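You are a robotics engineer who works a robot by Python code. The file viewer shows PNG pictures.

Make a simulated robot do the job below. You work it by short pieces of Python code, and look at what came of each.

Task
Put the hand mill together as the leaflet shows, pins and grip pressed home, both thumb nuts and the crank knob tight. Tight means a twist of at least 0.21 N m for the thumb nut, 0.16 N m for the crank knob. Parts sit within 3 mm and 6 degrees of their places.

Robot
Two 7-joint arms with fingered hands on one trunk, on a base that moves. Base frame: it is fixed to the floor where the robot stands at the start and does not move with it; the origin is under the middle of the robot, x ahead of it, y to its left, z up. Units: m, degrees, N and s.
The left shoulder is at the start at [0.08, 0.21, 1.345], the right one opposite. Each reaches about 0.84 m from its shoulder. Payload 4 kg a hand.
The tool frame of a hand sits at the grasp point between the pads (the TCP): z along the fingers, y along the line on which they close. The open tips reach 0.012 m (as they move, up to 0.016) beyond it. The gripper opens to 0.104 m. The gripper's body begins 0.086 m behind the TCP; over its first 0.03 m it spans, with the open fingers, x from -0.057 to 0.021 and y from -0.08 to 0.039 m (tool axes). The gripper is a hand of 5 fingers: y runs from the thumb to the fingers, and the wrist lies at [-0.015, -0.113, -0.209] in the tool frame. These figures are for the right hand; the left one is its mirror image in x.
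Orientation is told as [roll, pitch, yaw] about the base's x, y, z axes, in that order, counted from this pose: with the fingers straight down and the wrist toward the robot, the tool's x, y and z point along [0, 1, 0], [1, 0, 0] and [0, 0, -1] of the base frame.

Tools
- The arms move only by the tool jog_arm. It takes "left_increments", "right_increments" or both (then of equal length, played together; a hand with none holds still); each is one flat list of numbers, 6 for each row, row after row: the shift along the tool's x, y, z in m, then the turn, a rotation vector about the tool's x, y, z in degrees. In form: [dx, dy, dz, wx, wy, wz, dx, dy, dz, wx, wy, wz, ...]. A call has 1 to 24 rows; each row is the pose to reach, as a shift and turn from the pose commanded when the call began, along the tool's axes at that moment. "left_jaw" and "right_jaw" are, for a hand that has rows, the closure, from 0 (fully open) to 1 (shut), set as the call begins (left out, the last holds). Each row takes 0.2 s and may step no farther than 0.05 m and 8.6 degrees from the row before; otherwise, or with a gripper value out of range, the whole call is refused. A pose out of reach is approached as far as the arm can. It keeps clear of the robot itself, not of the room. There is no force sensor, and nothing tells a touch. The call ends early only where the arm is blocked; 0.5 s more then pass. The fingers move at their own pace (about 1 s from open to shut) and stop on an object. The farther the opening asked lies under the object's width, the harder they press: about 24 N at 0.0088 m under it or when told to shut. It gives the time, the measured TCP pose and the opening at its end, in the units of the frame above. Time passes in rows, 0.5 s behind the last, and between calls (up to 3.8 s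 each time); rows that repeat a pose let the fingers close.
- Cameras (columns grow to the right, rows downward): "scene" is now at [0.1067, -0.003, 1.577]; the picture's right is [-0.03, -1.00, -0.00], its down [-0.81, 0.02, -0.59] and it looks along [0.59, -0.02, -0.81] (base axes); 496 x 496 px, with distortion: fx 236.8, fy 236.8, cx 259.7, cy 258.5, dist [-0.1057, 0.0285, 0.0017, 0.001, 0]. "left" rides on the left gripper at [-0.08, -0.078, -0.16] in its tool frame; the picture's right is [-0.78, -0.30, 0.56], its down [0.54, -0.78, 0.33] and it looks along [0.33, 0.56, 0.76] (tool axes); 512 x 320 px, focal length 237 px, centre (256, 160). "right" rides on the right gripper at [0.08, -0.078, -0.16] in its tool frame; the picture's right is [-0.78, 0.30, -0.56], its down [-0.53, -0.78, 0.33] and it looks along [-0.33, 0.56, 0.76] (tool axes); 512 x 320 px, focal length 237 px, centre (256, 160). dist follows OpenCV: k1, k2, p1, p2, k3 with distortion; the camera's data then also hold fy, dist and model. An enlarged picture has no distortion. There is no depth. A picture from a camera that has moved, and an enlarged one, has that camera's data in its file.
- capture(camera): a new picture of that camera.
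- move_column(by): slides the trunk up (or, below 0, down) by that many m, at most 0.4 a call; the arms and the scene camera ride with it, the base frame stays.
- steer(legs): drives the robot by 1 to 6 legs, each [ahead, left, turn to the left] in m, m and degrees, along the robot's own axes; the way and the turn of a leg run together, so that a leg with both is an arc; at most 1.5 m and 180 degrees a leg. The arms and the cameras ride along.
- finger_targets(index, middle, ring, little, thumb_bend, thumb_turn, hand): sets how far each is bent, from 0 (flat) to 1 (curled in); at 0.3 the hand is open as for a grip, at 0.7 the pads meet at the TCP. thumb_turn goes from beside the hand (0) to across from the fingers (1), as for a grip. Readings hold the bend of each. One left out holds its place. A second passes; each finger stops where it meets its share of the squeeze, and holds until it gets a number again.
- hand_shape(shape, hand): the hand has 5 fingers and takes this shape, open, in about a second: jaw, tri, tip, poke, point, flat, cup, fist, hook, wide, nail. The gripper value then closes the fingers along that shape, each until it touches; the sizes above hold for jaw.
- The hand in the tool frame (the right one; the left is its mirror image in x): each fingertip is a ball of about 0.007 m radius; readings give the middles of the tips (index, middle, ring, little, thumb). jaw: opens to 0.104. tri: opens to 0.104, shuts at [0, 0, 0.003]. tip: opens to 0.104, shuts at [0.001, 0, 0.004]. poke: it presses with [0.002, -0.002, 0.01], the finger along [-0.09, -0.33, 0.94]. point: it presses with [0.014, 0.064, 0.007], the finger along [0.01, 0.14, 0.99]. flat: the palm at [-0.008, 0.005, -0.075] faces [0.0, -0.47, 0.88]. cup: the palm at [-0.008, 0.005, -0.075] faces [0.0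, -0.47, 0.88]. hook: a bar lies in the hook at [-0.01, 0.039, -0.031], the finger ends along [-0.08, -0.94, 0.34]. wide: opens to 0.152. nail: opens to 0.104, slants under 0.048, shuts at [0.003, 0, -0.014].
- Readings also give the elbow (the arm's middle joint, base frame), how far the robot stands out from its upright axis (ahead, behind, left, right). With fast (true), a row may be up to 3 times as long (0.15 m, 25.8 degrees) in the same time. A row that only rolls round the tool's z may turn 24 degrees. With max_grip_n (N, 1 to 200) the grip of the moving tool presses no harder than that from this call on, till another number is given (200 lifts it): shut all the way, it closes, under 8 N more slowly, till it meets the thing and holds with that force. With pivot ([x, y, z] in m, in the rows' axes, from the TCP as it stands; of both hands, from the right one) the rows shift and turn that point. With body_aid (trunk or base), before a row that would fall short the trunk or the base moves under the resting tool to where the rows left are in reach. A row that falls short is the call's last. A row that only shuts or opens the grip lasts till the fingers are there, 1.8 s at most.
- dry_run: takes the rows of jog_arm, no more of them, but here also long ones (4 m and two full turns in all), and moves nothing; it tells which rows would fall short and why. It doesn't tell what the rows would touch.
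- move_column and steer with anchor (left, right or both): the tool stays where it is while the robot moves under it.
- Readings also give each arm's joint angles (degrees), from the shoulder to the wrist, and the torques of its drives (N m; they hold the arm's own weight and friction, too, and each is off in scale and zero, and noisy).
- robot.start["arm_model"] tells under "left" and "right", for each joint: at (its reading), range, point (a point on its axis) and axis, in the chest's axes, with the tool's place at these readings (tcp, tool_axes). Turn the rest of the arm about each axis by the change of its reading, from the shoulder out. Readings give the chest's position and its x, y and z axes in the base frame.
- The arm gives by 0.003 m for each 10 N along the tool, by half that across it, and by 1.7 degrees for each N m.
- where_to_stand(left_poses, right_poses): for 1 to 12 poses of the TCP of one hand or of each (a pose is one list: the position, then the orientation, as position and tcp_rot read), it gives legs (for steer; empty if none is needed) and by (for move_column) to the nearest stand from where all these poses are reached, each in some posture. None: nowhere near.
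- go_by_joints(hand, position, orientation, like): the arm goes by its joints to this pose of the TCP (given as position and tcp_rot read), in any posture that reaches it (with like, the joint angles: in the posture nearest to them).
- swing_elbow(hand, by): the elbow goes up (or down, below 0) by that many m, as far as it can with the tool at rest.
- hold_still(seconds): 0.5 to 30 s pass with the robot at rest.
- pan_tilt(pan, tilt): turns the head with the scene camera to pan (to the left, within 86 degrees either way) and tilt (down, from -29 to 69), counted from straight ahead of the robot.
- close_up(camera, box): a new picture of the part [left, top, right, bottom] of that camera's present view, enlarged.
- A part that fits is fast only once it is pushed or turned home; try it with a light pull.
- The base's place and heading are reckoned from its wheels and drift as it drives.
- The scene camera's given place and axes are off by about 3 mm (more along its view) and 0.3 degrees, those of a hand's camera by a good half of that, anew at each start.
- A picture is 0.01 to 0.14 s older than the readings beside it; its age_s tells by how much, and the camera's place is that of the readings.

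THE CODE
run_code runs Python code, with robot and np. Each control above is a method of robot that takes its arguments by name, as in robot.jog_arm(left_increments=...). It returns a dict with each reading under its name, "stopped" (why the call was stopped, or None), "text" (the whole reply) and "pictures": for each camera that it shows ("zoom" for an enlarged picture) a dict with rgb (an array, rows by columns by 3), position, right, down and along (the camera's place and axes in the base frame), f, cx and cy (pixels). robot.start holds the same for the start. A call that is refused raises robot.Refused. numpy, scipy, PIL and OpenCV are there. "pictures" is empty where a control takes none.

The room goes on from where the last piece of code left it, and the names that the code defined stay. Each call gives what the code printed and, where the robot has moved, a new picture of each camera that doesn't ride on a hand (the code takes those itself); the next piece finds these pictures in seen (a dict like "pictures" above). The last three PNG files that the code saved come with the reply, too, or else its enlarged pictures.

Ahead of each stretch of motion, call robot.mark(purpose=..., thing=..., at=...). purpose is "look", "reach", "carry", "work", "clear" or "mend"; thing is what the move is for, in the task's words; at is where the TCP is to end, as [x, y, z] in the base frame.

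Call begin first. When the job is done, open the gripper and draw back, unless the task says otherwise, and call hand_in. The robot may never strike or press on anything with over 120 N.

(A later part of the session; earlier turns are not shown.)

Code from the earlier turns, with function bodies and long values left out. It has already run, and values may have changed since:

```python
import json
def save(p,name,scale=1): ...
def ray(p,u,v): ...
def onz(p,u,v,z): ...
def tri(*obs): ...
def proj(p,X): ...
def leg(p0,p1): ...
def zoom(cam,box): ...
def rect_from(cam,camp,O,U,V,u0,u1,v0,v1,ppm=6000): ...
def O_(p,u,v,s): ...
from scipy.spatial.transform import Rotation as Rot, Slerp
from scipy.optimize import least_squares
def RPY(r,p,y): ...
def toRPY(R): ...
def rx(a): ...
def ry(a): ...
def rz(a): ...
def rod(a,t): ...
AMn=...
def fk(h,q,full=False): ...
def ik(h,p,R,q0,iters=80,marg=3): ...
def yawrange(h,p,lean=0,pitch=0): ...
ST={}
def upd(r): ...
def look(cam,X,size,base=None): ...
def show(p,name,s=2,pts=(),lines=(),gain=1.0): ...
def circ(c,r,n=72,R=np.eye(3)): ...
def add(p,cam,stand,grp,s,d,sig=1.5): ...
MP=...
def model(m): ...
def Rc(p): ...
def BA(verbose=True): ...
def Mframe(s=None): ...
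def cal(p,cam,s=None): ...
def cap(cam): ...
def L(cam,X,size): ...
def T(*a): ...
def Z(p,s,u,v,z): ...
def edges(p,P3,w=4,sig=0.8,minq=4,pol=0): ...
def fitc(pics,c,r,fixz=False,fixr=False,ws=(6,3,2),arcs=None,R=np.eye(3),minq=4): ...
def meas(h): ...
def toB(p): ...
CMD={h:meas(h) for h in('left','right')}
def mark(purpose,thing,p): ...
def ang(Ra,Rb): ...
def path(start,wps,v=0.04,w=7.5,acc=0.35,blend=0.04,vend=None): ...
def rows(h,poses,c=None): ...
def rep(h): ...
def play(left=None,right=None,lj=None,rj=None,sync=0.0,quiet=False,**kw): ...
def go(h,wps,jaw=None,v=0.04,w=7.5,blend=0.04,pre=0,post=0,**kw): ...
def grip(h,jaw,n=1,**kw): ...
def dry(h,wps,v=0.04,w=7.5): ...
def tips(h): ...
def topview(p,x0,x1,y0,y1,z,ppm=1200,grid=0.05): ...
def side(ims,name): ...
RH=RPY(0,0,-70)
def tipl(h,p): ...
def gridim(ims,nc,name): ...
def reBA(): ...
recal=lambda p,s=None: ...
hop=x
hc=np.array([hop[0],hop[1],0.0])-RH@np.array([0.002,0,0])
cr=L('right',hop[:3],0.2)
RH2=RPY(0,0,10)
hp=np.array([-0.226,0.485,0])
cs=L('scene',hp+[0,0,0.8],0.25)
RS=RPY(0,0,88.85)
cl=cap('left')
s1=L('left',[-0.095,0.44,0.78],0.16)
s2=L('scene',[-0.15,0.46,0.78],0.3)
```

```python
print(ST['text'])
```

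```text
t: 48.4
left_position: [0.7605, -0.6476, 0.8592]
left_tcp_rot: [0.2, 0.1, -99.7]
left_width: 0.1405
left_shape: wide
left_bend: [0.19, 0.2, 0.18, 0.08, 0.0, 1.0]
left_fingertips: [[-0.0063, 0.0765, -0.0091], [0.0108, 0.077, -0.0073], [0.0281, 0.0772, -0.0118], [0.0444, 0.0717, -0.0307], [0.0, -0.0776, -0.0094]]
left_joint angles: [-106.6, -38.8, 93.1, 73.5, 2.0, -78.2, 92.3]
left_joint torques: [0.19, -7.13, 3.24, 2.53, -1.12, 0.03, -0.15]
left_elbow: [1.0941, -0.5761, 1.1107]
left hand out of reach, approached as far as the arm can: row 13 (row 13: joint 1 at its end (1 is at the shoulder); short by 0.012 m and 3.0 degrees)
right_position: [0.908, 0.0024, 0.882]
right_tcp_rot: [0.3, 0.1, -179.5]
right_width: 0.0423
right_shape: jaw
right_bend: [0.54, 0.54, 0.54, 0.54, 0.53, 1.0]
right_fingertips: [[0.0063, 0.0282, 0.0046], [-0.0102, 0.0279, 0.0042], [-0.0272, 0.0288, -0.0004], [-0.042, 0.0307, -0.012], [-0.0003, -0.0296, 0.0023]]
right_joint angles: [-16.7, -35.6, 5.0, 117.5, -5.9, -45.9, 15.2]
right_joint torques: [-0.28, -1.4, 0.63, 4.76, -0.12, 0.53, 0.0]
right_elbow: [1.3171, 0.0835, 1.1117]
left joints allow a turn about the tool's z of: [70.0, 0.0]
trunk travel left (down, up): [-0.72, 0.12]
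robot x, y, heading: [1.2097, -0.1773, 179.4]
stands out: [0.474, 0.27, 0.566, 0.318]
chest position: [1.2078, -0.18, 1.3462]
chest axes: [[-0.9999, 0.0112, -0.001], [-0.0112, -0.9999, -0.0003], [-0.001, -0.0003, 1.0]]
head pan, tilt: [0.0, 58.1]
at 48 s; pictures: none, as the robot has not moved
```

```python
import re
def chest():
    Rm,tm=Mframe();return Rm.T@np.array(ST['chest axes']).T,Rm.T@(np.array(ST['chest position'])-tm)
def selfmotion(h,p,R,q0=None,dz=0,dxy=(0,0)):
    Rc_,pc=chest();pc=pc+[dxy[0],dxy[1],dz];pl=Rc_.T@(np.array(p)-pc);Rl=Rc_.T@R;out=[]
    q,e,Ps=ik(h,pl,Rl,q0 if q0 is not None else ST[h+'_joint angles'],marg=0.5)
    if e>1e-3:
        rs=np.random.RandomState(0)
        for k in range(20):
            q,e,Ps=ik(h,pl,Rl,AMn[h]['at']+rs.randn(7)*30,marg=0.5)
            if e<1e-3: break
        else: print('no ik');return
    for sg in(1,-1):
        qq=q.copy();prev=None;o=[]
        for k in range(60):
            pp,RR,Ps,As=fk(h,qq,True);J=np.vstack([np.cross(As,pp-Ps).T,As.T]);n=np.linalg.svd(J)[2][-1]
            if prev is None: n=n*sg*np.sign(n[2]+1e-9)
            elif n@prev<0: n=-n
            prev=n;q2=qq+6*n;rg=AMn[h]['rng']
            if (q2<rg[:,0]).any() or (q2>rg[:,1]).any(): break
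            qq,e,Ps=ik(h,pl,Rl,q2,marg=0)
            if e>1e-3: break
            o.append((qq.copy(),Rc_@Ps[3]+pc))
        out=(o[::-1]+out) if sg==-1 else o
    for qq,el in out[::max(len(out)//6,1)]: print(np.round(qq),np.round(el,2))
def cmdtips(h):
    t=robot.dry_run(**{h+'_increments':[0]*6})['text'];m=re.search(r'frame\): (\[\[.*\]\])',t);Rm,tm=Mframe()
    return (np.array(json.loads(m.group(1)))-tm)@Rm
CMD['left']=meas('left');print(cmdtips('left')-tips('left'))
selfmotion('left',[-0.053,0.442,0.773],RS);print()
selfmotion('left',[-0.2,0.0,0.828],RPY(0,0,-90))
_play=play
def play(*a,**k):
    r=_play(*a,**{**k,'sync':0})
    if 'out of reach' in r['text'] or 'short by' in r['text']:
        print([l for l in r['text'].split('\n') if 'short' in l or 'reach' in l])
        for h in('left','right'):
            if k.get(h) is not None: CMD[h]=meas(h)
        raise RuntimeError('short')
    s=k.get('sync',0)
    for h in('left','right'):
        if s and k.get(h) is not None:
            p,R=meas(h);c=CMD[h];CMD[h]=(c[0]+s*(p-c[0]),c[1]@Rot.from_rotvec(s*Rot.from_matrix(c[1].T@R).as_rotvec()).as_matrix())
    return r
```

```text
[[ 0.0004 -0.001  -0.0001]
 [ 0.0001 -0.0003  0.0006]
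 [ 0.0011 -0.0004  0.    ]
 [ 0.0011  0.0002  0.0001]
 [ 0.0005 -0.0001  0.0013]]
[  39.   65. -145.   45.   64.  -52.  134.] [-0.23  0.37  1.23]
[  52.   48. -103.   45.   23.  -66.  118.] [-0.31  0.38  1.15]
[ 46.  31. -55.  45. -13. -67.  98.] [-0.35  0.3   1.08]
[ 22.  25.  -2.  45. -39. -61.  86.] [-0.34  0.23  1.07]
[ -4.  31.  56.  45. -67. -50.  75.] [-0.3   0.16  1.08]
[ -10.   48.  101.   45. -108.  -34.   74.] [-0.22  0.13  1.15]
[  -2.   60.  131.   45. -160.  -23.   95.] [-0.18  0.16  1.21]

[-103.  -14.   72.   87.   48.  -66.  -70.] [-0.44  0.27  1.06]
[-63.  -4.  45.  87.  39. -74. -78.] [-0.47  0.21  1.05]
[-24.  -2.   8.  87.  37. -75. -80.] [-0.47  0.2   1.05]
[ 15.  -3. -29.  87.  35. -76. -81.] [-0.48  0.19  1.05]
[ 55.  -7. -65.  87.  31. -79. -85.] [-0.48  0.16  1.05]
[  86.  -29.  -69.   87.    8.  -87. -108.] [-0.47  0.04  1.09]
[ 106.  -54.  -54.   87.  -20.  -84. -136.] [-0.39 -0.06  1.18]
at 48 s; pictures: scene
```

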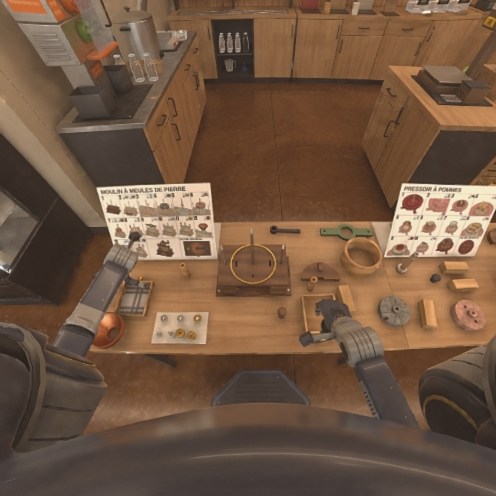

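```python
def fkM(h,q):
    Rc_,pc=chest();p,R,Ps,As=fk(h,q,True);return Rc_@p+pc,Rc_@R,Ps@Rc_.T+pc
def ikM(h,p,R,q0,dz=0):
    Rc_,pc=chest();q,e,Ps=ik(h,Rc_.T@(np.array(p)-pc-[0,0,dz]),Rc_.T@R,q0);return q,e
q0=np.array(ST['left_joint angles'])
for zt,like in((0.90,[30,28,-30,75,-20,-75,90]),(0.93,[10,25,0,85,-25,-80,85])):
    q1,e=ikM('left',[-0.053,0.442,zt],RS,like);print(np.round(q1),e)
    for t in np.linspace(0,1,9):
        p,R,Ps=fkM('left',q0+t*(q1-q0));print(np.round(p,3),np.round(toRPY(R)),np.round(Ps[3],2))
```

```text
[ 40.  25. -29.  72. -24. -85.  76.] 1.0611803841615039e-05
[-0.076  0.447  0.861] [ 0.  0. 80.] [-0.41  0.37  1.11]
[-0.194  0.43   0.784] [11.  5. 85.] [-0.46  0.35  1.09]
[-0.27   0.367  0.736] [18. 12. 88.] [-0.5   0.3   1.07]
[-0.29   0.29   0.715] [20. 18. 90.] [-0.51  0.25  1.06]
[-0.256  0.231  0.719] [18. 23. 89.] [-0.49  0.21  1.05]
[-0.19   0.214  0.745] [12. 24. 87.] [-0.46  0.19  1.05]
[-0.117  0.248  0.786] [ 5. 20. 85.] [-0.41  0.19  1.05]
[-0.064  0.329  0.84 ] [ 1. 12. 86.] [-0.38  0.22  1.05]
[-0.053  0.442  0.9  ] [-0.  0. 89.] [-0.36  0.27  1.07]
[ 21.  24.   0.  76. -34. -86.  66.] 4.7721537771448506e-05
[-0.076  0.447  0.861] [ 0.  0. 80.] [-0.41  0.37  1.11]
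[-0.177  0.437  0.797] [10.  4. 84.] [-0.46  0.35  1.09]
[-0.243  0.391  0.755] [16.  9. 86.] [-0.49  0.3   1.07]
[-0.266  0.332  0.735] [18. 14. 87.] [-0.5   0.26  1.06]
[-0.245  0.284  0.737] [17. 18. 87.] [-0.49  0.21  1.05]
[-0.194  0.265  0.758] [13. 19. 86.] [-0.46  0.18  1.05]
[-0.131  0.287  0.799] [ 7. 16. 85.] [-0.42  0.18  1.05]
[-0.078  0.349  0.857] [ 3. 10. 86.] [-0.38  0.19  1.05]
[-0.053  0.442  0.93 ] [-0.  0. 89.] [-0.34  0.23  1.06]
at 48 s; pictures: none, as the robot has not moved
```

```python
def gbj(h,p,R,like):
    Rm,tm=Mframe();r=upd(robot.go_by_joints(hand=h,position=toB(p),orientation=[float(a) for a in toRPY(Rm@R)],like=[float(a) for a in like]))
    CMD[h]=(np.array(p,float),R);print(r['stopped'],r[h+'_joint angles']);rep(h)
mark('mend','sieve: arm posture that reaches it',[-0.053,0.442,0.96])
go('left',[([-0.115,0.44,0.98],RPY(0,0,75))])
print(ST['left_joint angles'])
q1,e=ikM('left',[-0.053,0.442,0.96],RS,[35,28,-25,85,-25,-90,75]);print(np.round(q1))
try: gbj('left',[-0.053,0.442,0.96],RS,q1)
except robot.Refused as ex: print('refused',ex)
```

```text
L [-0.1151  0.4403  0.9805] [ 0.   0.1 75.3] err mm [-0.1  0.3  0.5] deg [-0.1  0.   0.3] w 0.1405 elb [-0.45  0.4   1.13]
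[-93.0, -44.5, 91.9, 100.7, 8.2, -94.1, 80.8]
[ 38.  28. -24.  80. -25. -94.  70.]
None [35.7, 27.1, -20.5, 80.6, -26.0, -93.9, 68.5]
L [-0.0524  0.4418  0.9607] [ 0.   0.  88.8] err mm [ 0.6 -0.2  0.7] deg [ 0.  0. -0.] w 0.1405 elb [-0.34  0.26  1.07]
at 55 s; pictures: scene
```

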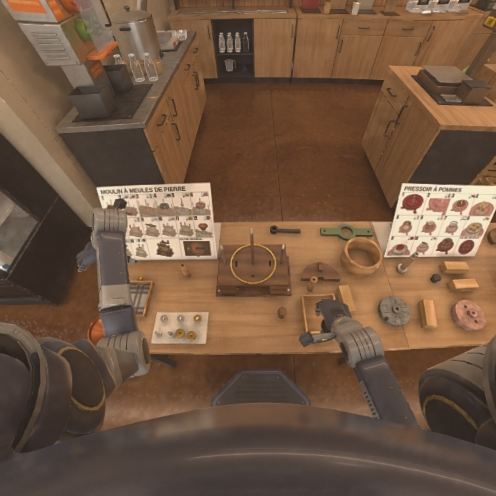

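```python
RD=RPY(0,0,1.0);gd=np.array([-0.2296,-0.205,0.784])
mark('reach','drawer',gd)
pr=path(CMD['right'],[(gd+[0,0,0.04],RD),(gd,RD)],v=0.03)
pl=path(CMD['left'],[([-0.053,0.442,0.84],RS)],v=0.03)
play(left=pl,right=pr)
grip('right',1.0,max_grip_n=200)
print(ST['right_fingertips'],ST['right_bend'])
def boxl(c,R,lx,ly,lz):
    # c = middle of the front top edge; box runs along +x, down -z
    P=lambda a,b,d:np.array(c)+R@np.array([a*lx,b*ly/2,-d*lz])
    return [[P(0,1,d),P(1,1,d),P(1,-1,d),P(0,-1,d),P(0,1,d)] for d in(0,1)]
cr=cap('right');s2=L('scene',[-0.17,-0.22,0.8],0.25)
dl=boxl([-0.2322,-0.2298,0.798],rz(1),0.137,0.117,0.037)
side([show(cr,None,2,lines=dl),show(s2,None,1.3,lines=dl)],'a.png')
```

```text
L [-0.0541  0.44    0.8406] [ 0.   0.  88.8] err mm [-1.1 -2.   0.6] deg [ 0.  0. -0.] w 0.1405 elb [-0.36  0.25  1.06]
R [-0.2286 -0.2044  0.7843] [-0.3  0.2  1.2] err mm [1.  0.6 0.3] deg [-0.3  0.2  0.2] w 0.0423 elb [-0.62 -0.27  1.11]
R [-0.2311 -0.2029  0.7848] [-0.3  0.2  1.3] err mm [-1.5  2.1  0.8] deg [-0.3  0.2  0.3] w 0.0015 elb [-0.62 -0.27  1.11]
[[0.0053, 0.0065, 0.0033], [-0.0108, 0.0052, 0.0029], [-0.0264, 0.0043, -0.0009], [-0.0426, 0.0027, -0.0124], [0.0012, -0.0091, 0.0014]] [0.7, 0.71, 0.71, 0.71, 0.68, 1.0]
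at 60 s; pictures: scene, a.png
```

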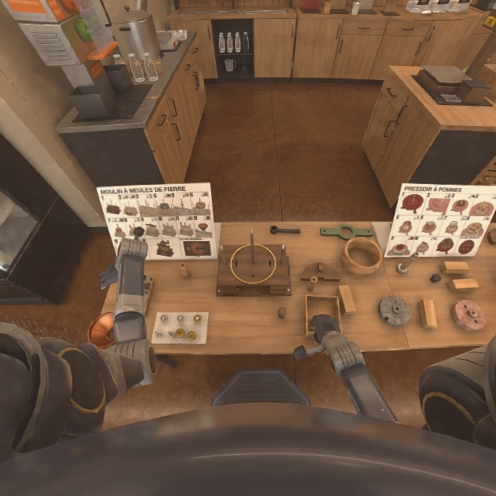

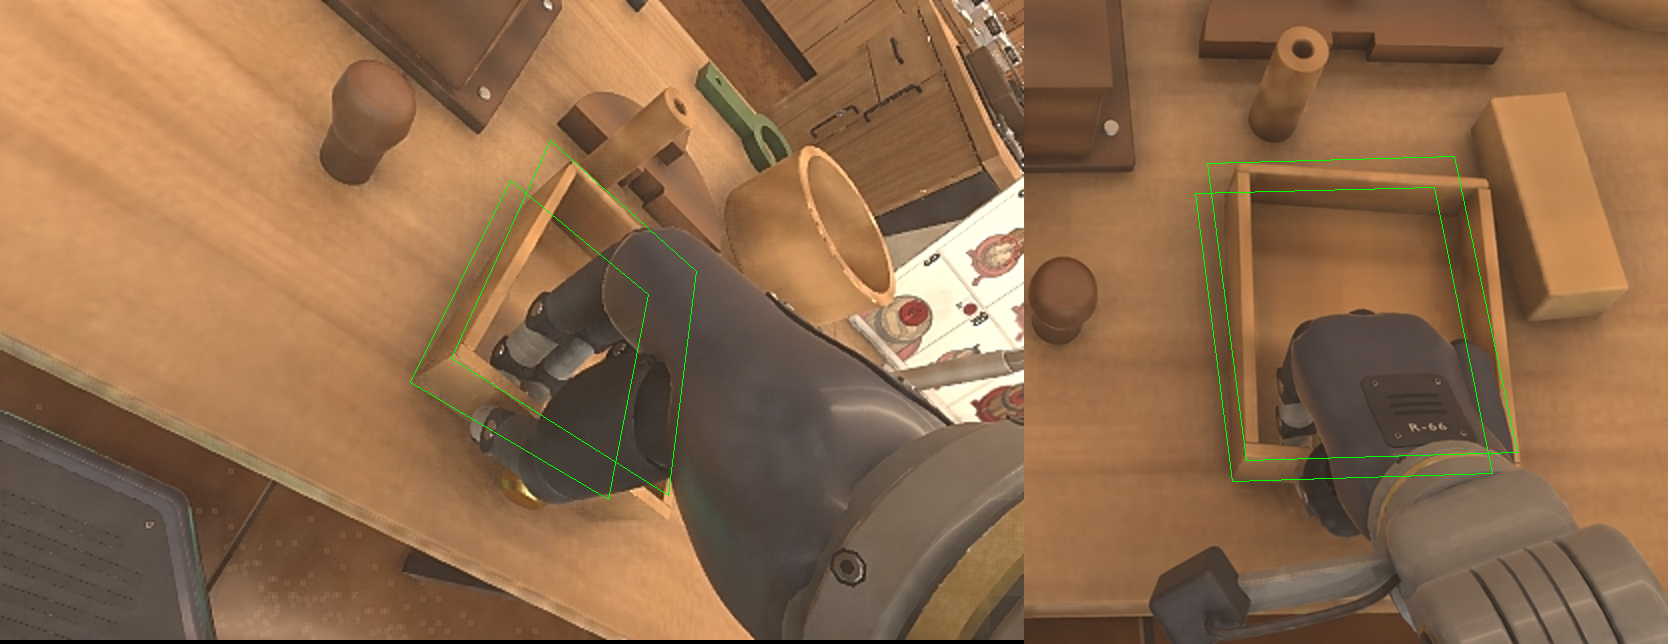

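```python
mark('carry','drawer',[-0.23,-0.19,0.875])
go('right',[(gd+[0,0,0.05],RPY(0,-1,2)),(gd+[0,0.01,0.09],RPY(0,-3,5))],v=0.025,post=1)
print(ST['right_fingertips'])
d1=L('right',[-0.17,-0.2,0.86],0.19);d2=L('scene',[-0.17,-0.22,0.86],0.2)
show(d1,'a.png',2);show(d2,'b.png',1.6)
```

```text
R [-0.2295 -0.1925  0.8749] [-0.3 -2.7  5.3] err mm [0.1 2.5 0.9] deg [-0.3  0.3  0.3] w 0.001 elb [-0.64 -0.29  1.13]
[[0.0072, 0.0068, 0.004], [-0.0115, 0.0051, 0.0037], [-0.0277, 0.0024, 0.0005], [-0.042, 0.0021, -0.0122], [0.0023, -0.008, 0.0014]]
at 62 s; pictures: scene, a.png, b.png
```

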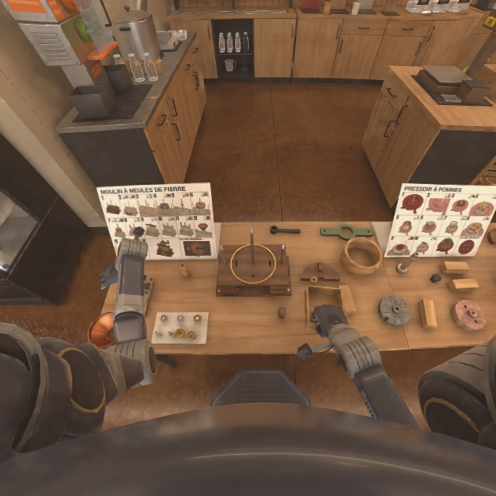

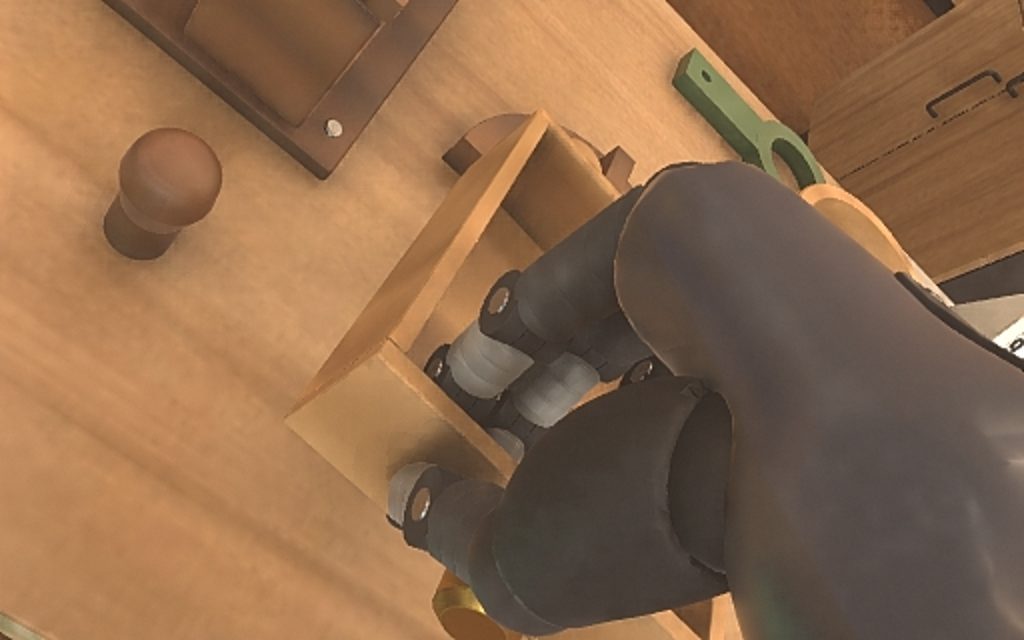

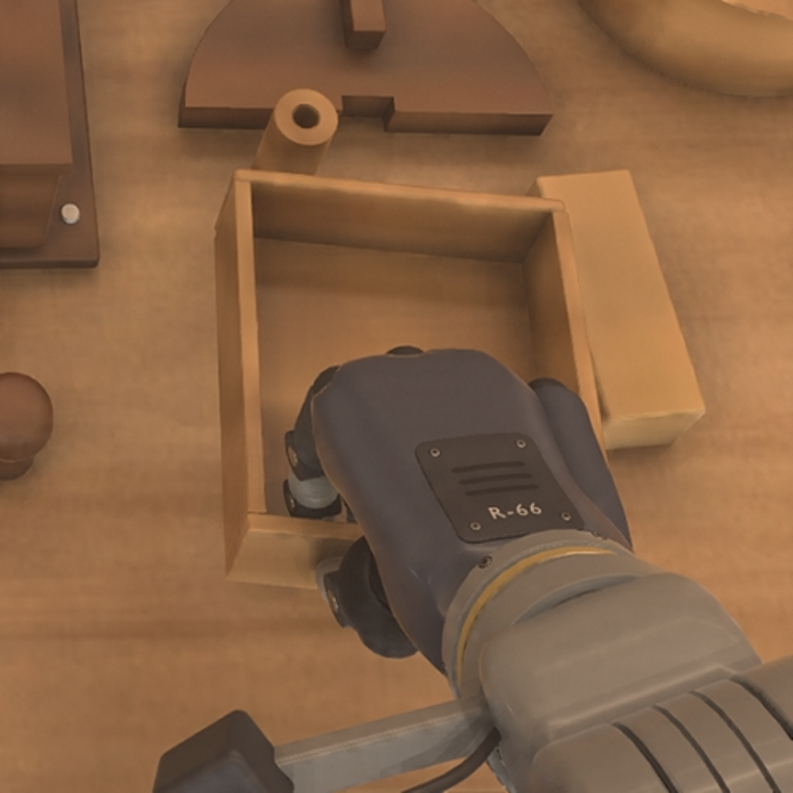

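```python
def fitpose(obs,p0,R0_=np.eye(3),prior=None):
    def f(x):
        R=Rot.from_rotvec(x[3:]).as_matrix()@R0_;o=[]
        for p,s,X,(u,v) in obs: o+=list((proj(p,x[:3]+R@np.array(X))+0.5)*s-0.5-[u,v])
        if prior: o+=list(x[3:]/np.radians(prior))
        return np.array(o)
    s=least_squares(f,np.r_[p0,0,0,0],x_scale=[1e-3]*3+[1e-2]*3);R=Rot.from_rotvec(s.x[3:]).as_matrix()@R0_
    print('pose',s.x[:3],np.round(Rot.from_matrix(R).as_euler('xyz',degrees=True),2),'res',np.round(s.fun,1))
    return s.x[:3],R
DW=0.0585
DP_=dict(FLs=(0.006,DW,0),FL=(0,DW,0),FLb=(0,DW,-0.037),BLs=(0.1316,DW,0),BRs=(0.1316,-DW,0),FR=(0,-DW,0),FRs=(0.006,-DW,0))
def ob_(p,s,M_,**k): return [(p,s,M_[n],uv) for n,uv in k.items()]
po,Ro=fitpose(ob_(d1,2,DP_,FLs=(389,337),FL=(379,349),FLb=(287,418),BLs=(537,117))+ob_(d2,1.6,DP_,FLs=(247,511),FL=(246,529),FLb=(226,577),BLs=(234,180),BRs=(568,211)),[-0.23,-0.22,0.89])
HOLD={}
def sethold(h,po,Ro):
    p,R=meas(h);HOLD[h]=(R.T@(np.array(po)-p),R.T@Ro)
def objnow(h):
    p,R=meas(h);return p+R@HOLD[h][0],R@HOLD[h][1]
def handfor(h,po,Ro):
    R=Ro@HOLD[h][1].T;return np.array(po,float)-R@HOLD[h][0],R
sethold('right',po,Ro)
tp,tR=handfor('right',[-0.23,0,0.812],np.eye(3));print(tp,toRPY(tR))
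```

```text
pose [-0.2324 -0.219   0.885 ] [ 0.44  8.23 -6.34] res [-0.9 -1.7 -1.9  2.5  4.7 -2.9 -0.4 -1.  -0.9  0.5  0.7  0.1  1.   0.3
  0.6  1.7 -0.8  1.6]
[-0.2285  0.0266  0.8018] [ -2.4307 -10.6644  11.9636]
at 62 s; pictures: none, as the robot has not moved
```

```python
w1=handfor('right',[-0.236,-0.15,0.885],ry(1));w2=handfor('right',[-0.236,-0.01,0.878],np.eye(3));w3=handfor('right',[-0.236,0,0.84],np.eye(3));w4=handfor('right',[-0.232,0,0.812],np.eye(3))
dry('right',[w1,w2,w3,w4])
```

```text
10 rows: every row is in reach
right fingertips at the last pose, as now bent (base frame): [[0.912, -0.237, 0.799], [0.91, -0.219, 0.8], [0.91, -0.203, 0.804], [0.91, -0.188, 0.816], [0.926, -0.229, 0.799]]
at 62 s; pictures: scene
```

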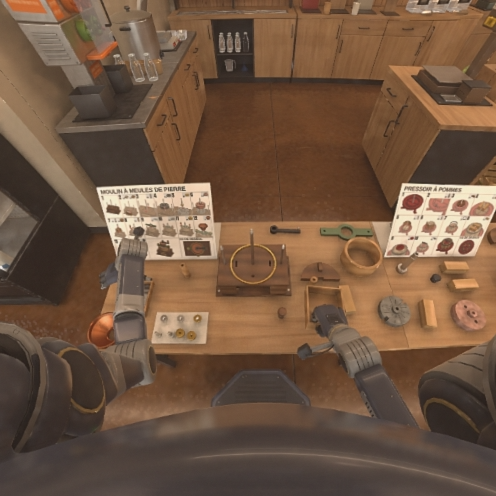

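```python
_play2=play
def play(left=None,right=None,check=True,**k):
    if check:
        for h,ps in(('left',left),('right',right)):
            if ps is None or len(ps)<2: continue
            n=len(ps);q=ps if n<=24 else [ps[int(round(i))] for i in np.linspace(0,n-1,24)]
            t=robot.dry_run(**{h+'_increments':rows(h,q)})['text']
            if 'every row is in reach' not in t: print(h,n,t[:900]);raise RuntimeError('dry run')
    return _play2(left=left,right=right,**k)
mark('carry','drawer',w4[0])
go('right',[w1,w2,w3,w4],v=0.03,post=1)
print(ST['right_fingertips'],ST['right_joint angles'])
po,Ro=objnow('right')
d1=L('right',[-0.15,0.02,0.8],0.19);d2=L('scene',[-0.15,0,0.81],0.2)
show(d1,'a.png',2,pts=[po+Ro@np.array(v) for v in DP_.values()]);show(d2,'b.png',1.6,pts=[po+Ro@np.array(v) for v in DP_.values()])
```

```text
R [-0.2302  0.0277  0.8034] [ -2.2 -10.5  11.9] err mm [0.3 1.1 1.6] deg [0.2 0.2 0. ] w 0.0001 elb [-0.61 -0.18  1.1 ]
[[0.0072, 0.0068, 0.004], [-0.0129, 0.0042, 0.0034], [-0.0275, 0.0024, 0.0003], [-0.042, 0.0018, -0.0129], [0.0012, -0.0092, 0.0019]] [23.4, -31.2, -55.0, 82.3, -73.6, -30.2, 59.4]
at 65 s; pictures: scene, a.png, b.png
```

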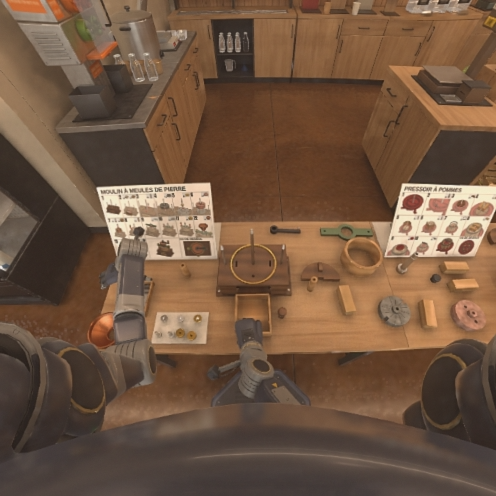

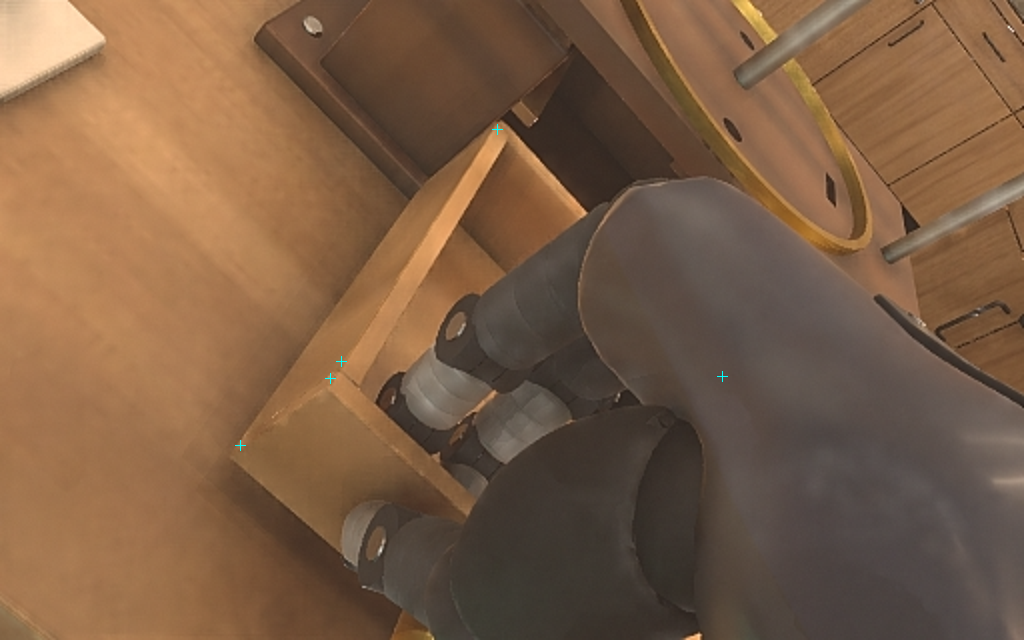

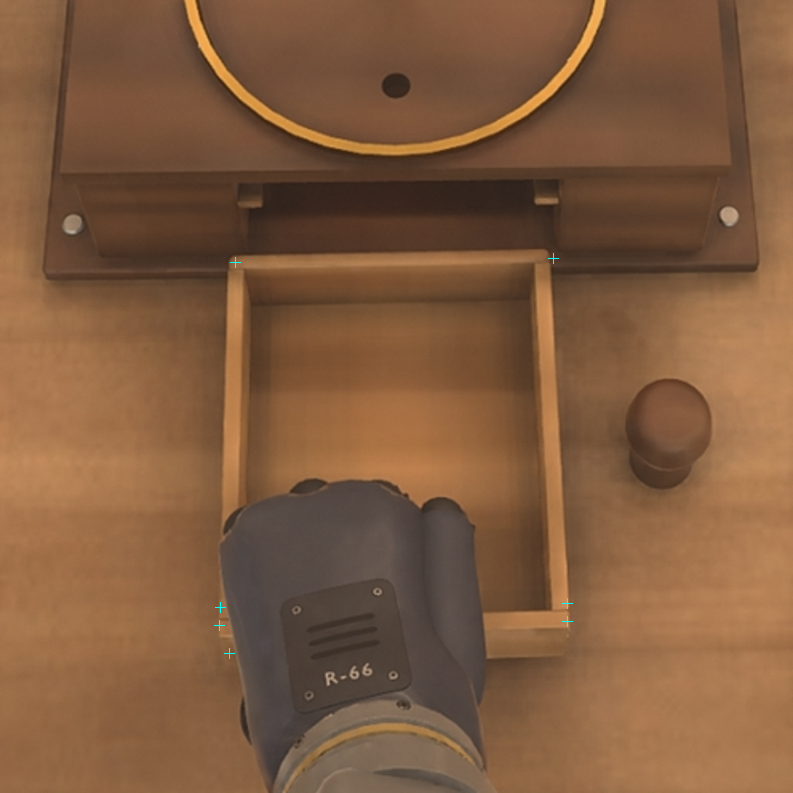

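```python
add(d1['raw'],'right','C','C3r',2,dict(scFL=(312,25),hN=(732,129),hF=(747,39)))
add(d2['raw'],'scene','C','C3s',1.6,dict(hN=(396,85),scFL=(72,224),scFR=(728,216),tFL=(62,174),tFR=(730,165),rLi=(263,196),rRi=(535,193)))
g=reBA();d1=recal(d1);d2=recal(d2)
po,Ro=fitpose(ob_(d1,2,DP_,FLs=(338,370),FL=(327,386),FLb=(233,455),BLs=(494,130))+ob_(d2,1.6,DP_,BLs=(228,267),BRs=(549,262),FRs=(568,610),FR=(568,628)),[-0.23,0,0.81])
d3=L('right',[-0.08,0.055,0.81],0.04)
def onx(p,s,u,v,x):
    o,d=ray(p,(u+0.5)/s-0.5,(v+0.5)/s-0.5);return o+d*(x-o[0])/d[0]
F=model(MP);ox=-MP['ox']
show(d3,'a.png',2,lines=[[(ox,MP['oy'],0.77),(ox,MP['oy'],0.84)]]+[[(ox,0.04,z),(ox,0.07,z)] for z in(0.81,0.815,0.84)])
```

```text
rms 0.8517858508733442 [('Cs', 'oTR', array([ 3.6, -2.4])), ('Bs', 'oBR', array([-2.3,  1.2])), ('Bs', 'oTL', array([-3.3, -0.1])), ('Br', 'oBL', array([-5.4,  2.6])), ('Br', 'pFL', array([ 3.3, -3.2])), ('C2r', 'pFR', array([3.3, 0.5])), ('C2r', 'oBR', array([-1.3,  2.8])), ('C2l', 'scFR', array([-2.9,  0.8])), ('C2l', 'stR', array([ 0.3, -3.2])), ('C3s', 'rLi', array([-0.6,  3.1])), ('C3s', 'rRi', array([-0.2,  2.9]))]
{'zt': 0.8538, 'hx': 0.0494, 'sy': 0.0977, 'zs': 0.9636, 'zsp': 1.0451, 'tx': 0.0828, 'ty': 0.1195, 'sx': 0.0118, 'syi': 0.0565, 'syo': 0.0624, 'scx': 0.0651, 'scy': 0.1288, 'scz': 0.7703, 'px': 0.084, 'py': 0.1392, 'pz': 0.7691, 'ox': 0.0779, 'oy': 0.0606, 'ozt': 0.8352, 'ry': 0.0508, 'rz': 0.8142, 'rx': 0.0765}
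{'B': array([  0.6858,  -0.1988, 180.079 ,   0.0013]), 'C': array([  0.6863,  -0.2003, 180.0015,  -0.    ]), 'D': array([  0.6996,  -0.1765, 178.7467,  -0.0004])}
scene [-1.4886  2.4972 -2.4109] [ 0.0156 -0.0442  0.1658]
left [ 0.1841 -1.1573 -1.5349] [ 0.0391 -0.1958 -0.0775]
right [-0.6276  1.796   0.2782] [-0.0287 -0.0876 -0.0793]
pose [-0.2347  0.0012  0.8144] [0.53 0.18 0.72] res [-0.  -0.6 -0.6  1.4  0.9 -1.2 -0.4 -1.9  2.4  2.5  0.5  1.1 -0.9 -0.9
  0.  -0.8]
at 65 s; pictures: a.png
```

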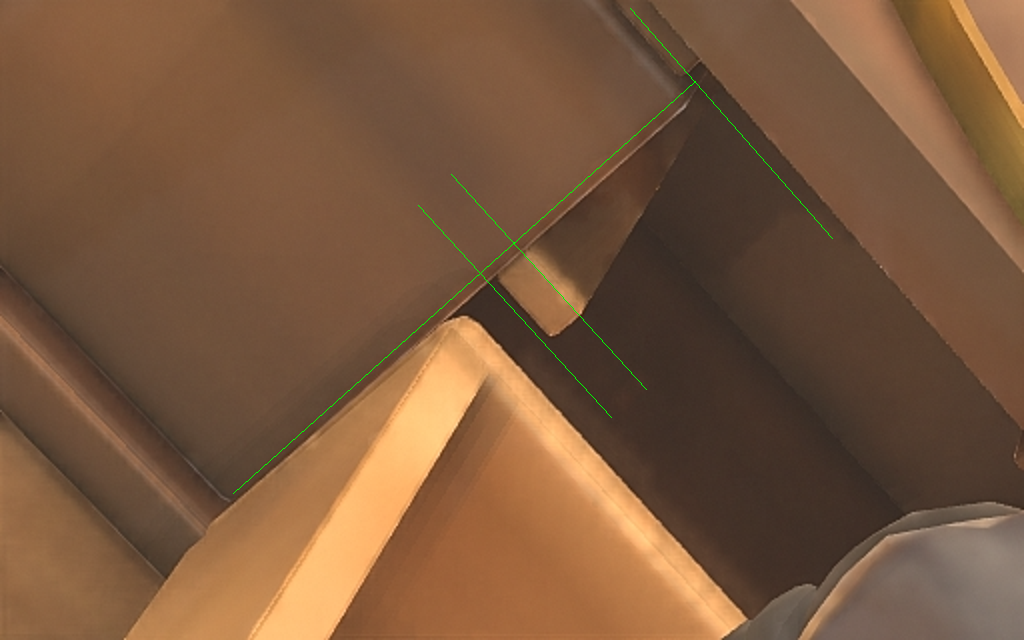

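```python
sethold('right',po,Ro)
I3=np.eye(3)
mark('carry','drawer',handfor('right',[-0.152,0,0.8072],I3)[0])
go('right',[handfor('right',[-0.231,0,0.8075],I3),handfor('right',[-0.208,0,0.8075],I3)],v=0.008,blend=0.004,post=1)
po,Ro=objnow('right');print(po)
d1=L('right',[-0.08,0.055,0.80],0.06);d2=L('scene',[-0.11,0,0.81],0.15)
side([show(d1,None,1.8,pts=[po+Ro@np.array(v) for v in DP_.values()]),show(d2,None,1.5,pts=[po+Ro@np.array(v) for v in DP_.values()])],'a.png')
```

```text
R [-0.2091  0.0284  0.7961] [ -2.9 -10.4  11.5] err mm [-5.8  1.9 -0.2] deg [-0.2  0.1  0.2] w 0.0001 elb [-0.58 -0.18  1.08]
[-0.2137  0.0019  0.8074]
at 67 s; pictures: scene, a.png
```

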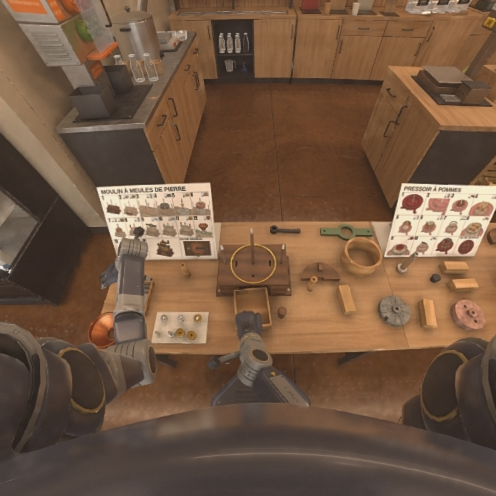

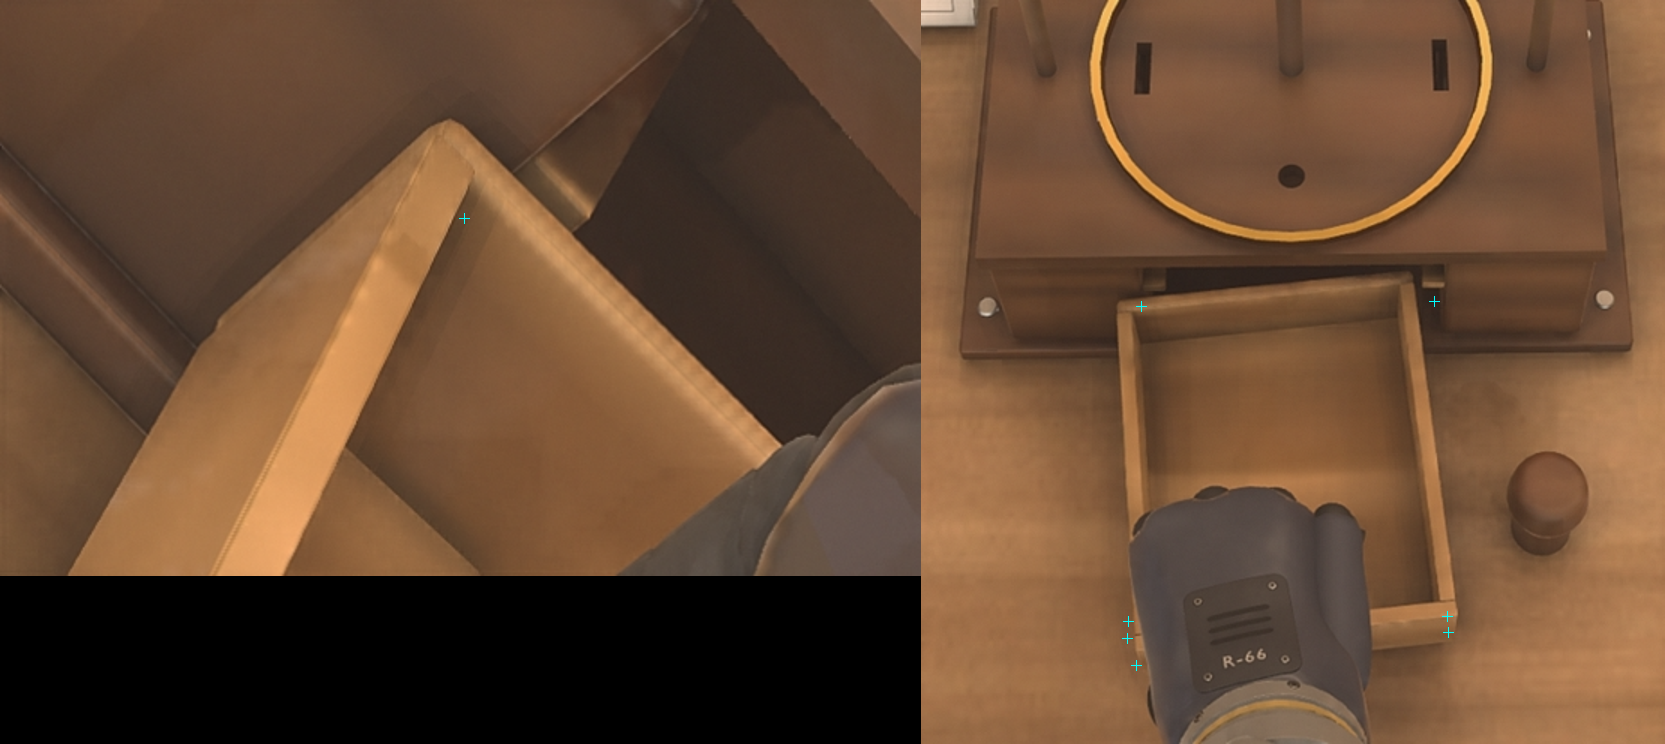

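```python
po,Ro=fitpose(ob_(d1,1.8,DP_,BLs=(438,135))+ob_(d2,1.5,DP_,BLs=(1117-921,313),BRs=(1413-921,280),FRs=(1454-921,600),FR=(1456-921,617)),[-0.21,0,0.81],prior=3)
sethold('right',po,Ro)
mark('mend','drawer',handfor('right',[-0.222,0,0.8075],I3)[0])
p_,R_=meas('right')
go('right',[(p_+[-0.008,-0.001,0],CMD['right'][1]),(handfor('right',[-0.223,-0.0015,0.8075],I3))],v=0.008,w=3,blend=0.004,post=2)
po,Ro=objnow('right');print(po,Rot.from_matrix(Ro).as_euler('xyz',degrees=True))
d1=L('right',[-0.15,0.03,0.8],0.15);d2=L('scene',[-0.13,0,0.81],0.15)
show(d1,'a.png',2,pts=[po+Ro@np.array(v) for v in DP_.values()]);show(d2,'b.png',2,pts=[po+Ro@np.array(v) for v in DP_.values()])
```

```text
pose [-0.2133 -0.0013  0.8062] [-1.49 -4.05  5.57] res [ 0.4  0.5 -0.5 -0.  -1.4  0.3 -0.3  0.1 -0.2 -0.5 -0.4 -1.4  1.8]
R [-0.2168  0.0297  0.7978] [-1.2 -6.5  6. ] err mm [-0.1  1.8  0.1] deg [-0.2  0.   0.3] w 0.0001 elb [-0.59 -0.16  1.09]
[-0.223   0.0003  0.8077] [-0.2116  0.0047  0.2715]
at 69 s; pictures: scene, a.png, b.png
```

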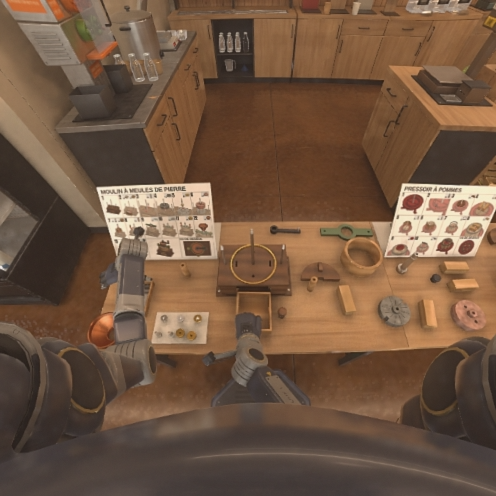

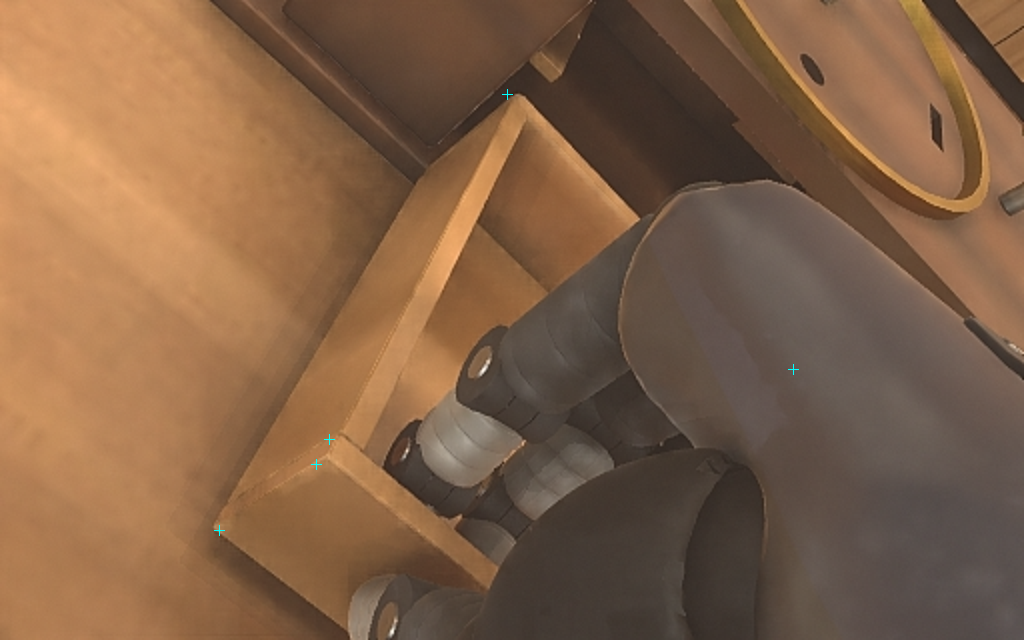

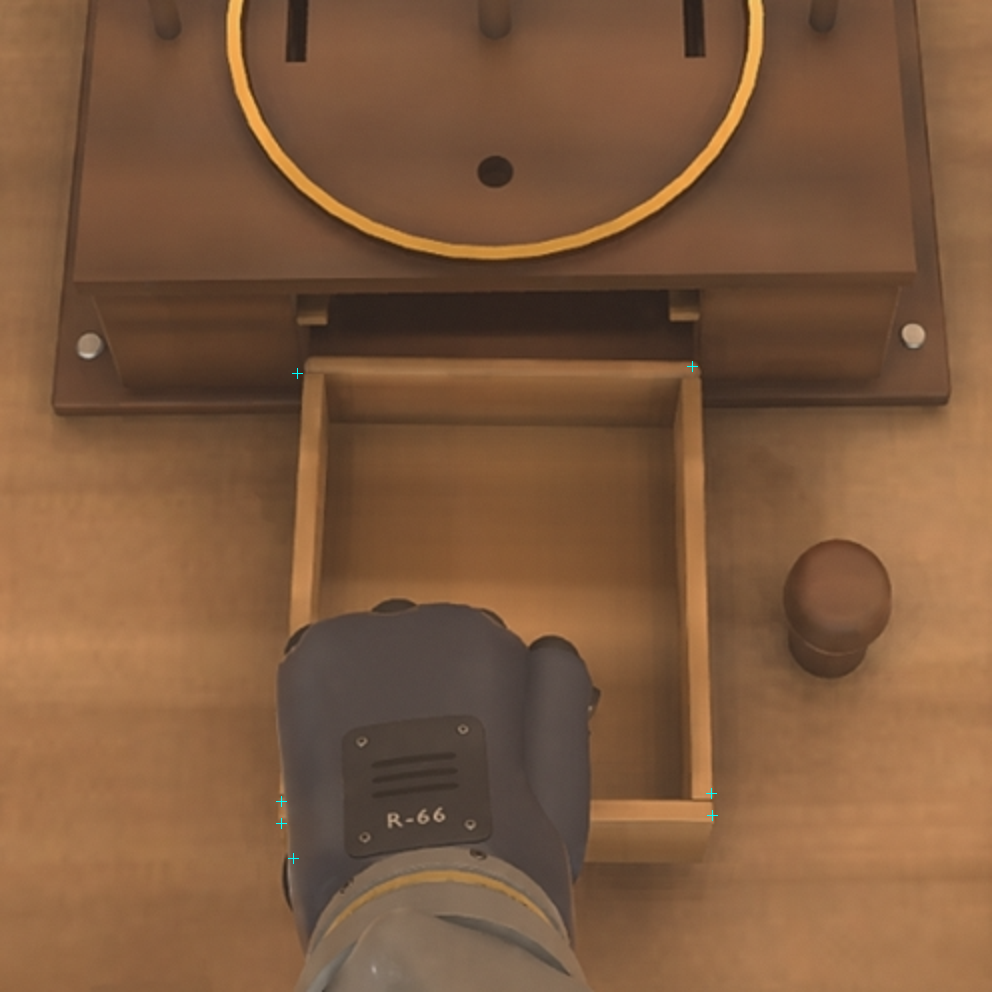

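```python
po,Ro=fitpose(ob_(d1,2,DP_,FLs=(340,433),FL=(328,456),FLb=(215,526),BLs=(514,104))+ob_(d2,2,DP_,BLs=(304,374),BRs=(702,377),FRs=(712,800),FR=(713,821)),[-0.22,0,0.81])
print('rear',po+Ro@[0.137,0,0])
tv=topview(d2,-0.13,-0.06,-0.08,0.08,0.808,ppm=8000,grid=0.01);tv.save('a.png')
```

```text
pose [-0.2234  0.0002  0.8084] [ 1.76  1.64 -0.71] res [-0.6  0.1 -1.2  1.2  5.  -1.6 -2.3 -1.6  2.2 -0.4 -2.   1.6 -0.2  0.3
 -0.6  1.4]
rear [-0.0865 -0.0015  0.8044]
at 69 s; pictures: a.png
```

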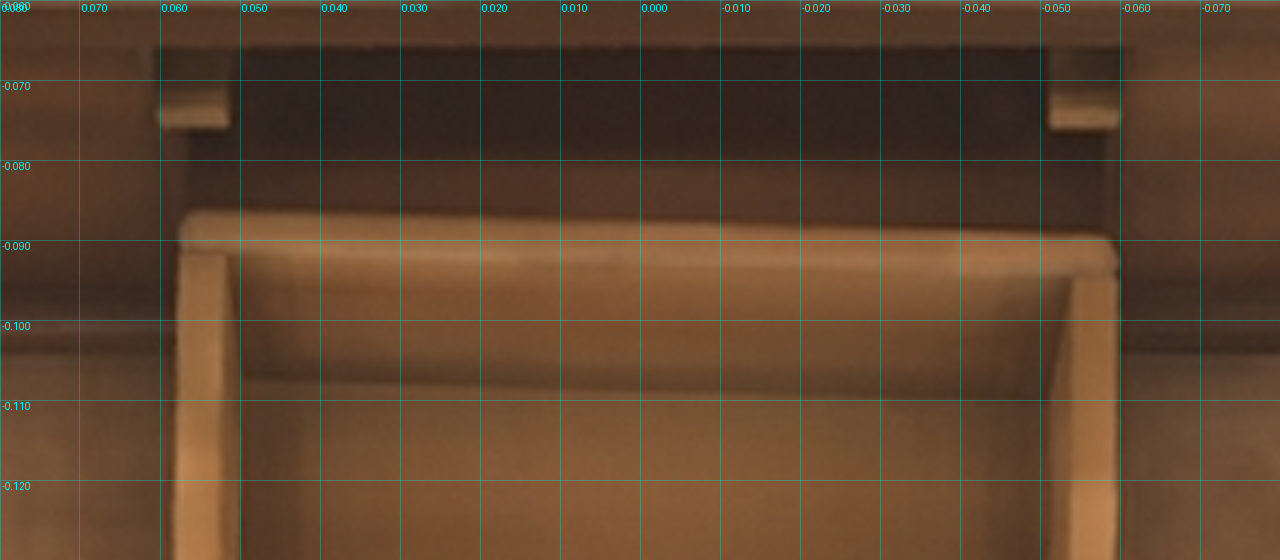

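```python
def resync(h): CMD[h]=meas(h)
sethold('right',po,Ro);resync('right')
mark('carry','drawer',handfor('right',[-0.152,0,0.8072],I3)[0])
go('right',[handfor('right',[-0.2234,0.0002,0.8075],I3),handfor('right',[-0.219,0.0002,0.8075],I3)],v=0.004,w=2,blend=0.001,post=2)
po,Ro=objnow('right');print(po,Rot.from_matrix(Ro).as_euler('xyz',degrees=True))
d1=L('right',[-0.08,0.055,0.80],0.06);d2=L('scene',[-0.13,0,0.81],0.15)
topview(d2,-0.13,-0.06,-0.08,0.08,0.808,ppm=8000,grid=0.01).save('a.png');show(d1,'b.png',1.5,pts=[po+Ro@np.array(v) for v in DP_.values()])
```

```text
R [-0.2121  0.0296  0.7953] [-2.8 -7.8  6.6] err mm [ 0.3  0.2 -0.9] deg [ 0.3  0.2 -0.3] w 0.0001 elb [-0.58 -0.16  1.09]
[-0.2188  0.0004  0.8064] [ 0.3398  0.1601 -0.3301]
at 70 s; pictures: scene, a.png, b.png
```

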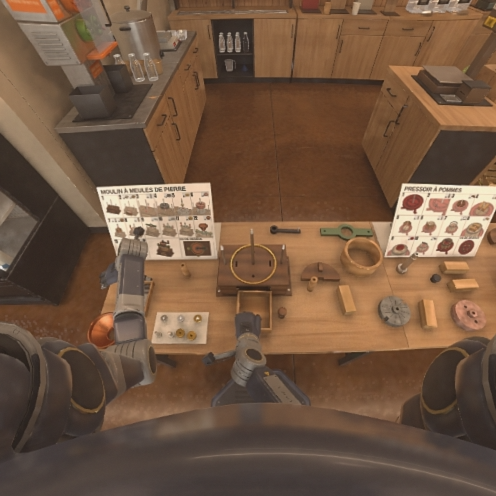

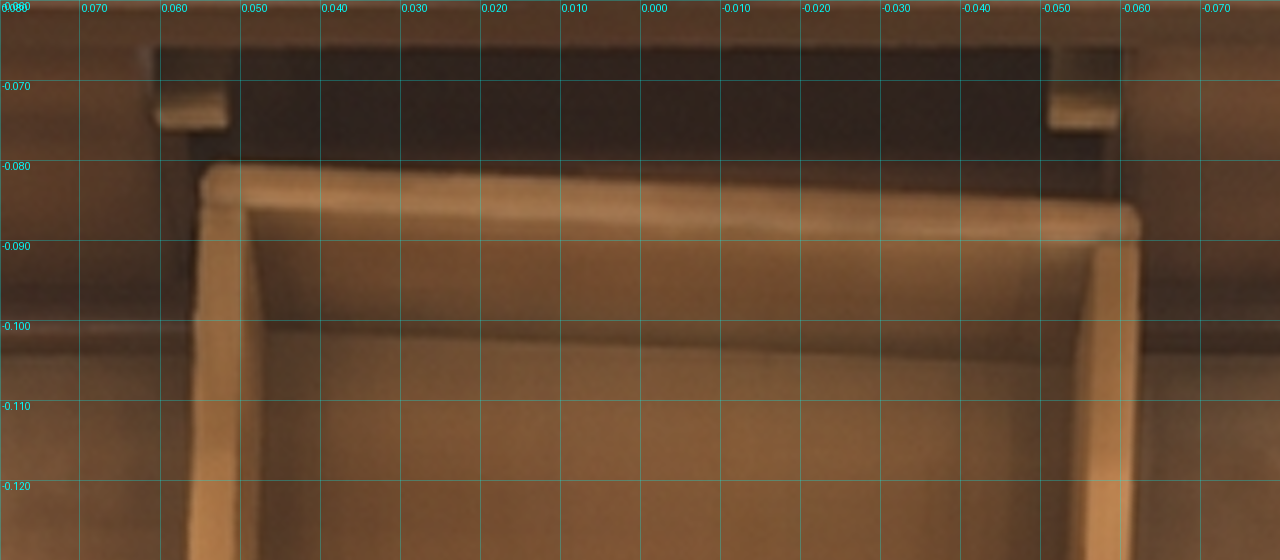

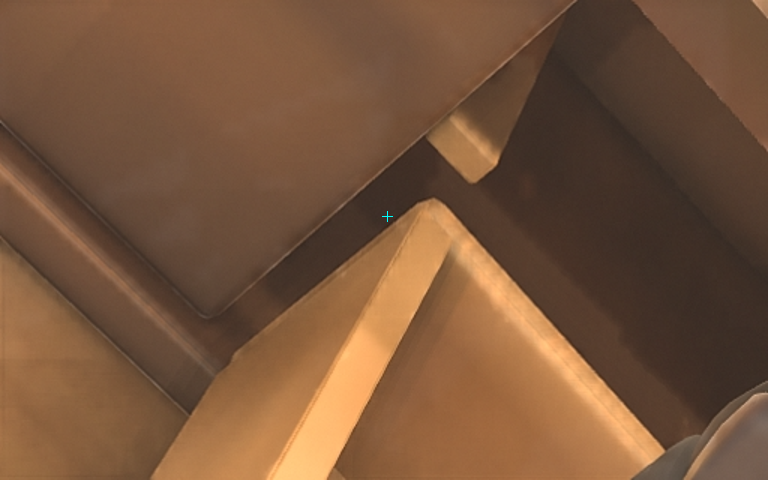

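```python
print(ST['right_fingertips'])
d1=L('right',[-0.15,0.03,0.8],0.15)
def fitedges(pics,segs,p0,R0_,ws=(5,3,2),fix=(),minq=2.5,prior=None,verbose=True):
    # segs[k]: list of polylines (object frame) visible in picture k
    p0=np.array(p0,float);R=R0_.copy();free=[i for i in range(6) if i not in fix]
    for w in ws:
        E=[]
        for p,sg in zip(pics,segs):
            for Pl in sg:
                Pl=np.array(Pl,float)
                if len(Pl)==2: Pl=Pl[0]+np.linspace(0.04,0.96,25)[:,None]*(Pl[1]-Pl[0])
                E+=[(p,Pl[i],pt,nn) for i,pt,nn in edges(p,p0+Pl@R.T,w,minq=minq)]
        def f(y):
            x=np.zeros(6);x[free]=y;RR=Rot.from_rotvec(x[3:]).as_matrix()@R
            o=[(proj(p,p0+x[:3]+RR@X)-pt)@nn for p,X,pt,nn in E]
            if prior: o+=list(Rot.from_matrix(RR@R0_.T).as_rotvec()/np.radians(prior))
            return np.array(o)
        s=least_squares(f,np.zeros(len(free)),loss='cauchy',f_scale=0.5,x_scale=np.array([1e-3]*3+[1e-2]*3)[free]);x=np.zeros(6);x[free]=s.x
        p0=p0+x[:3];R=Rot.from_rotvec(x[3:]).as_matrix()@R
    if verbose: print('fit',p0,np.round(Rot.from_matrix(R).as_euler('xyz',degrees=True),2),'med',np.round(np.median(np.abs(s.fun)),2),len(E))
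    return p0,R
show(d1,'a.png',2);show(d2,'b.png',2)
```

```text
[[0.0057, 0.0054, 0.004], [-0.0123, 0.0036, 0.0028], [-0.0278, 0.0025, 0.0006], [-0.0437, 0.0014, -0.0127], [-0.0009, -0.0104, 0.0025]]
at 70 s; pictures: a.png, b.png
```

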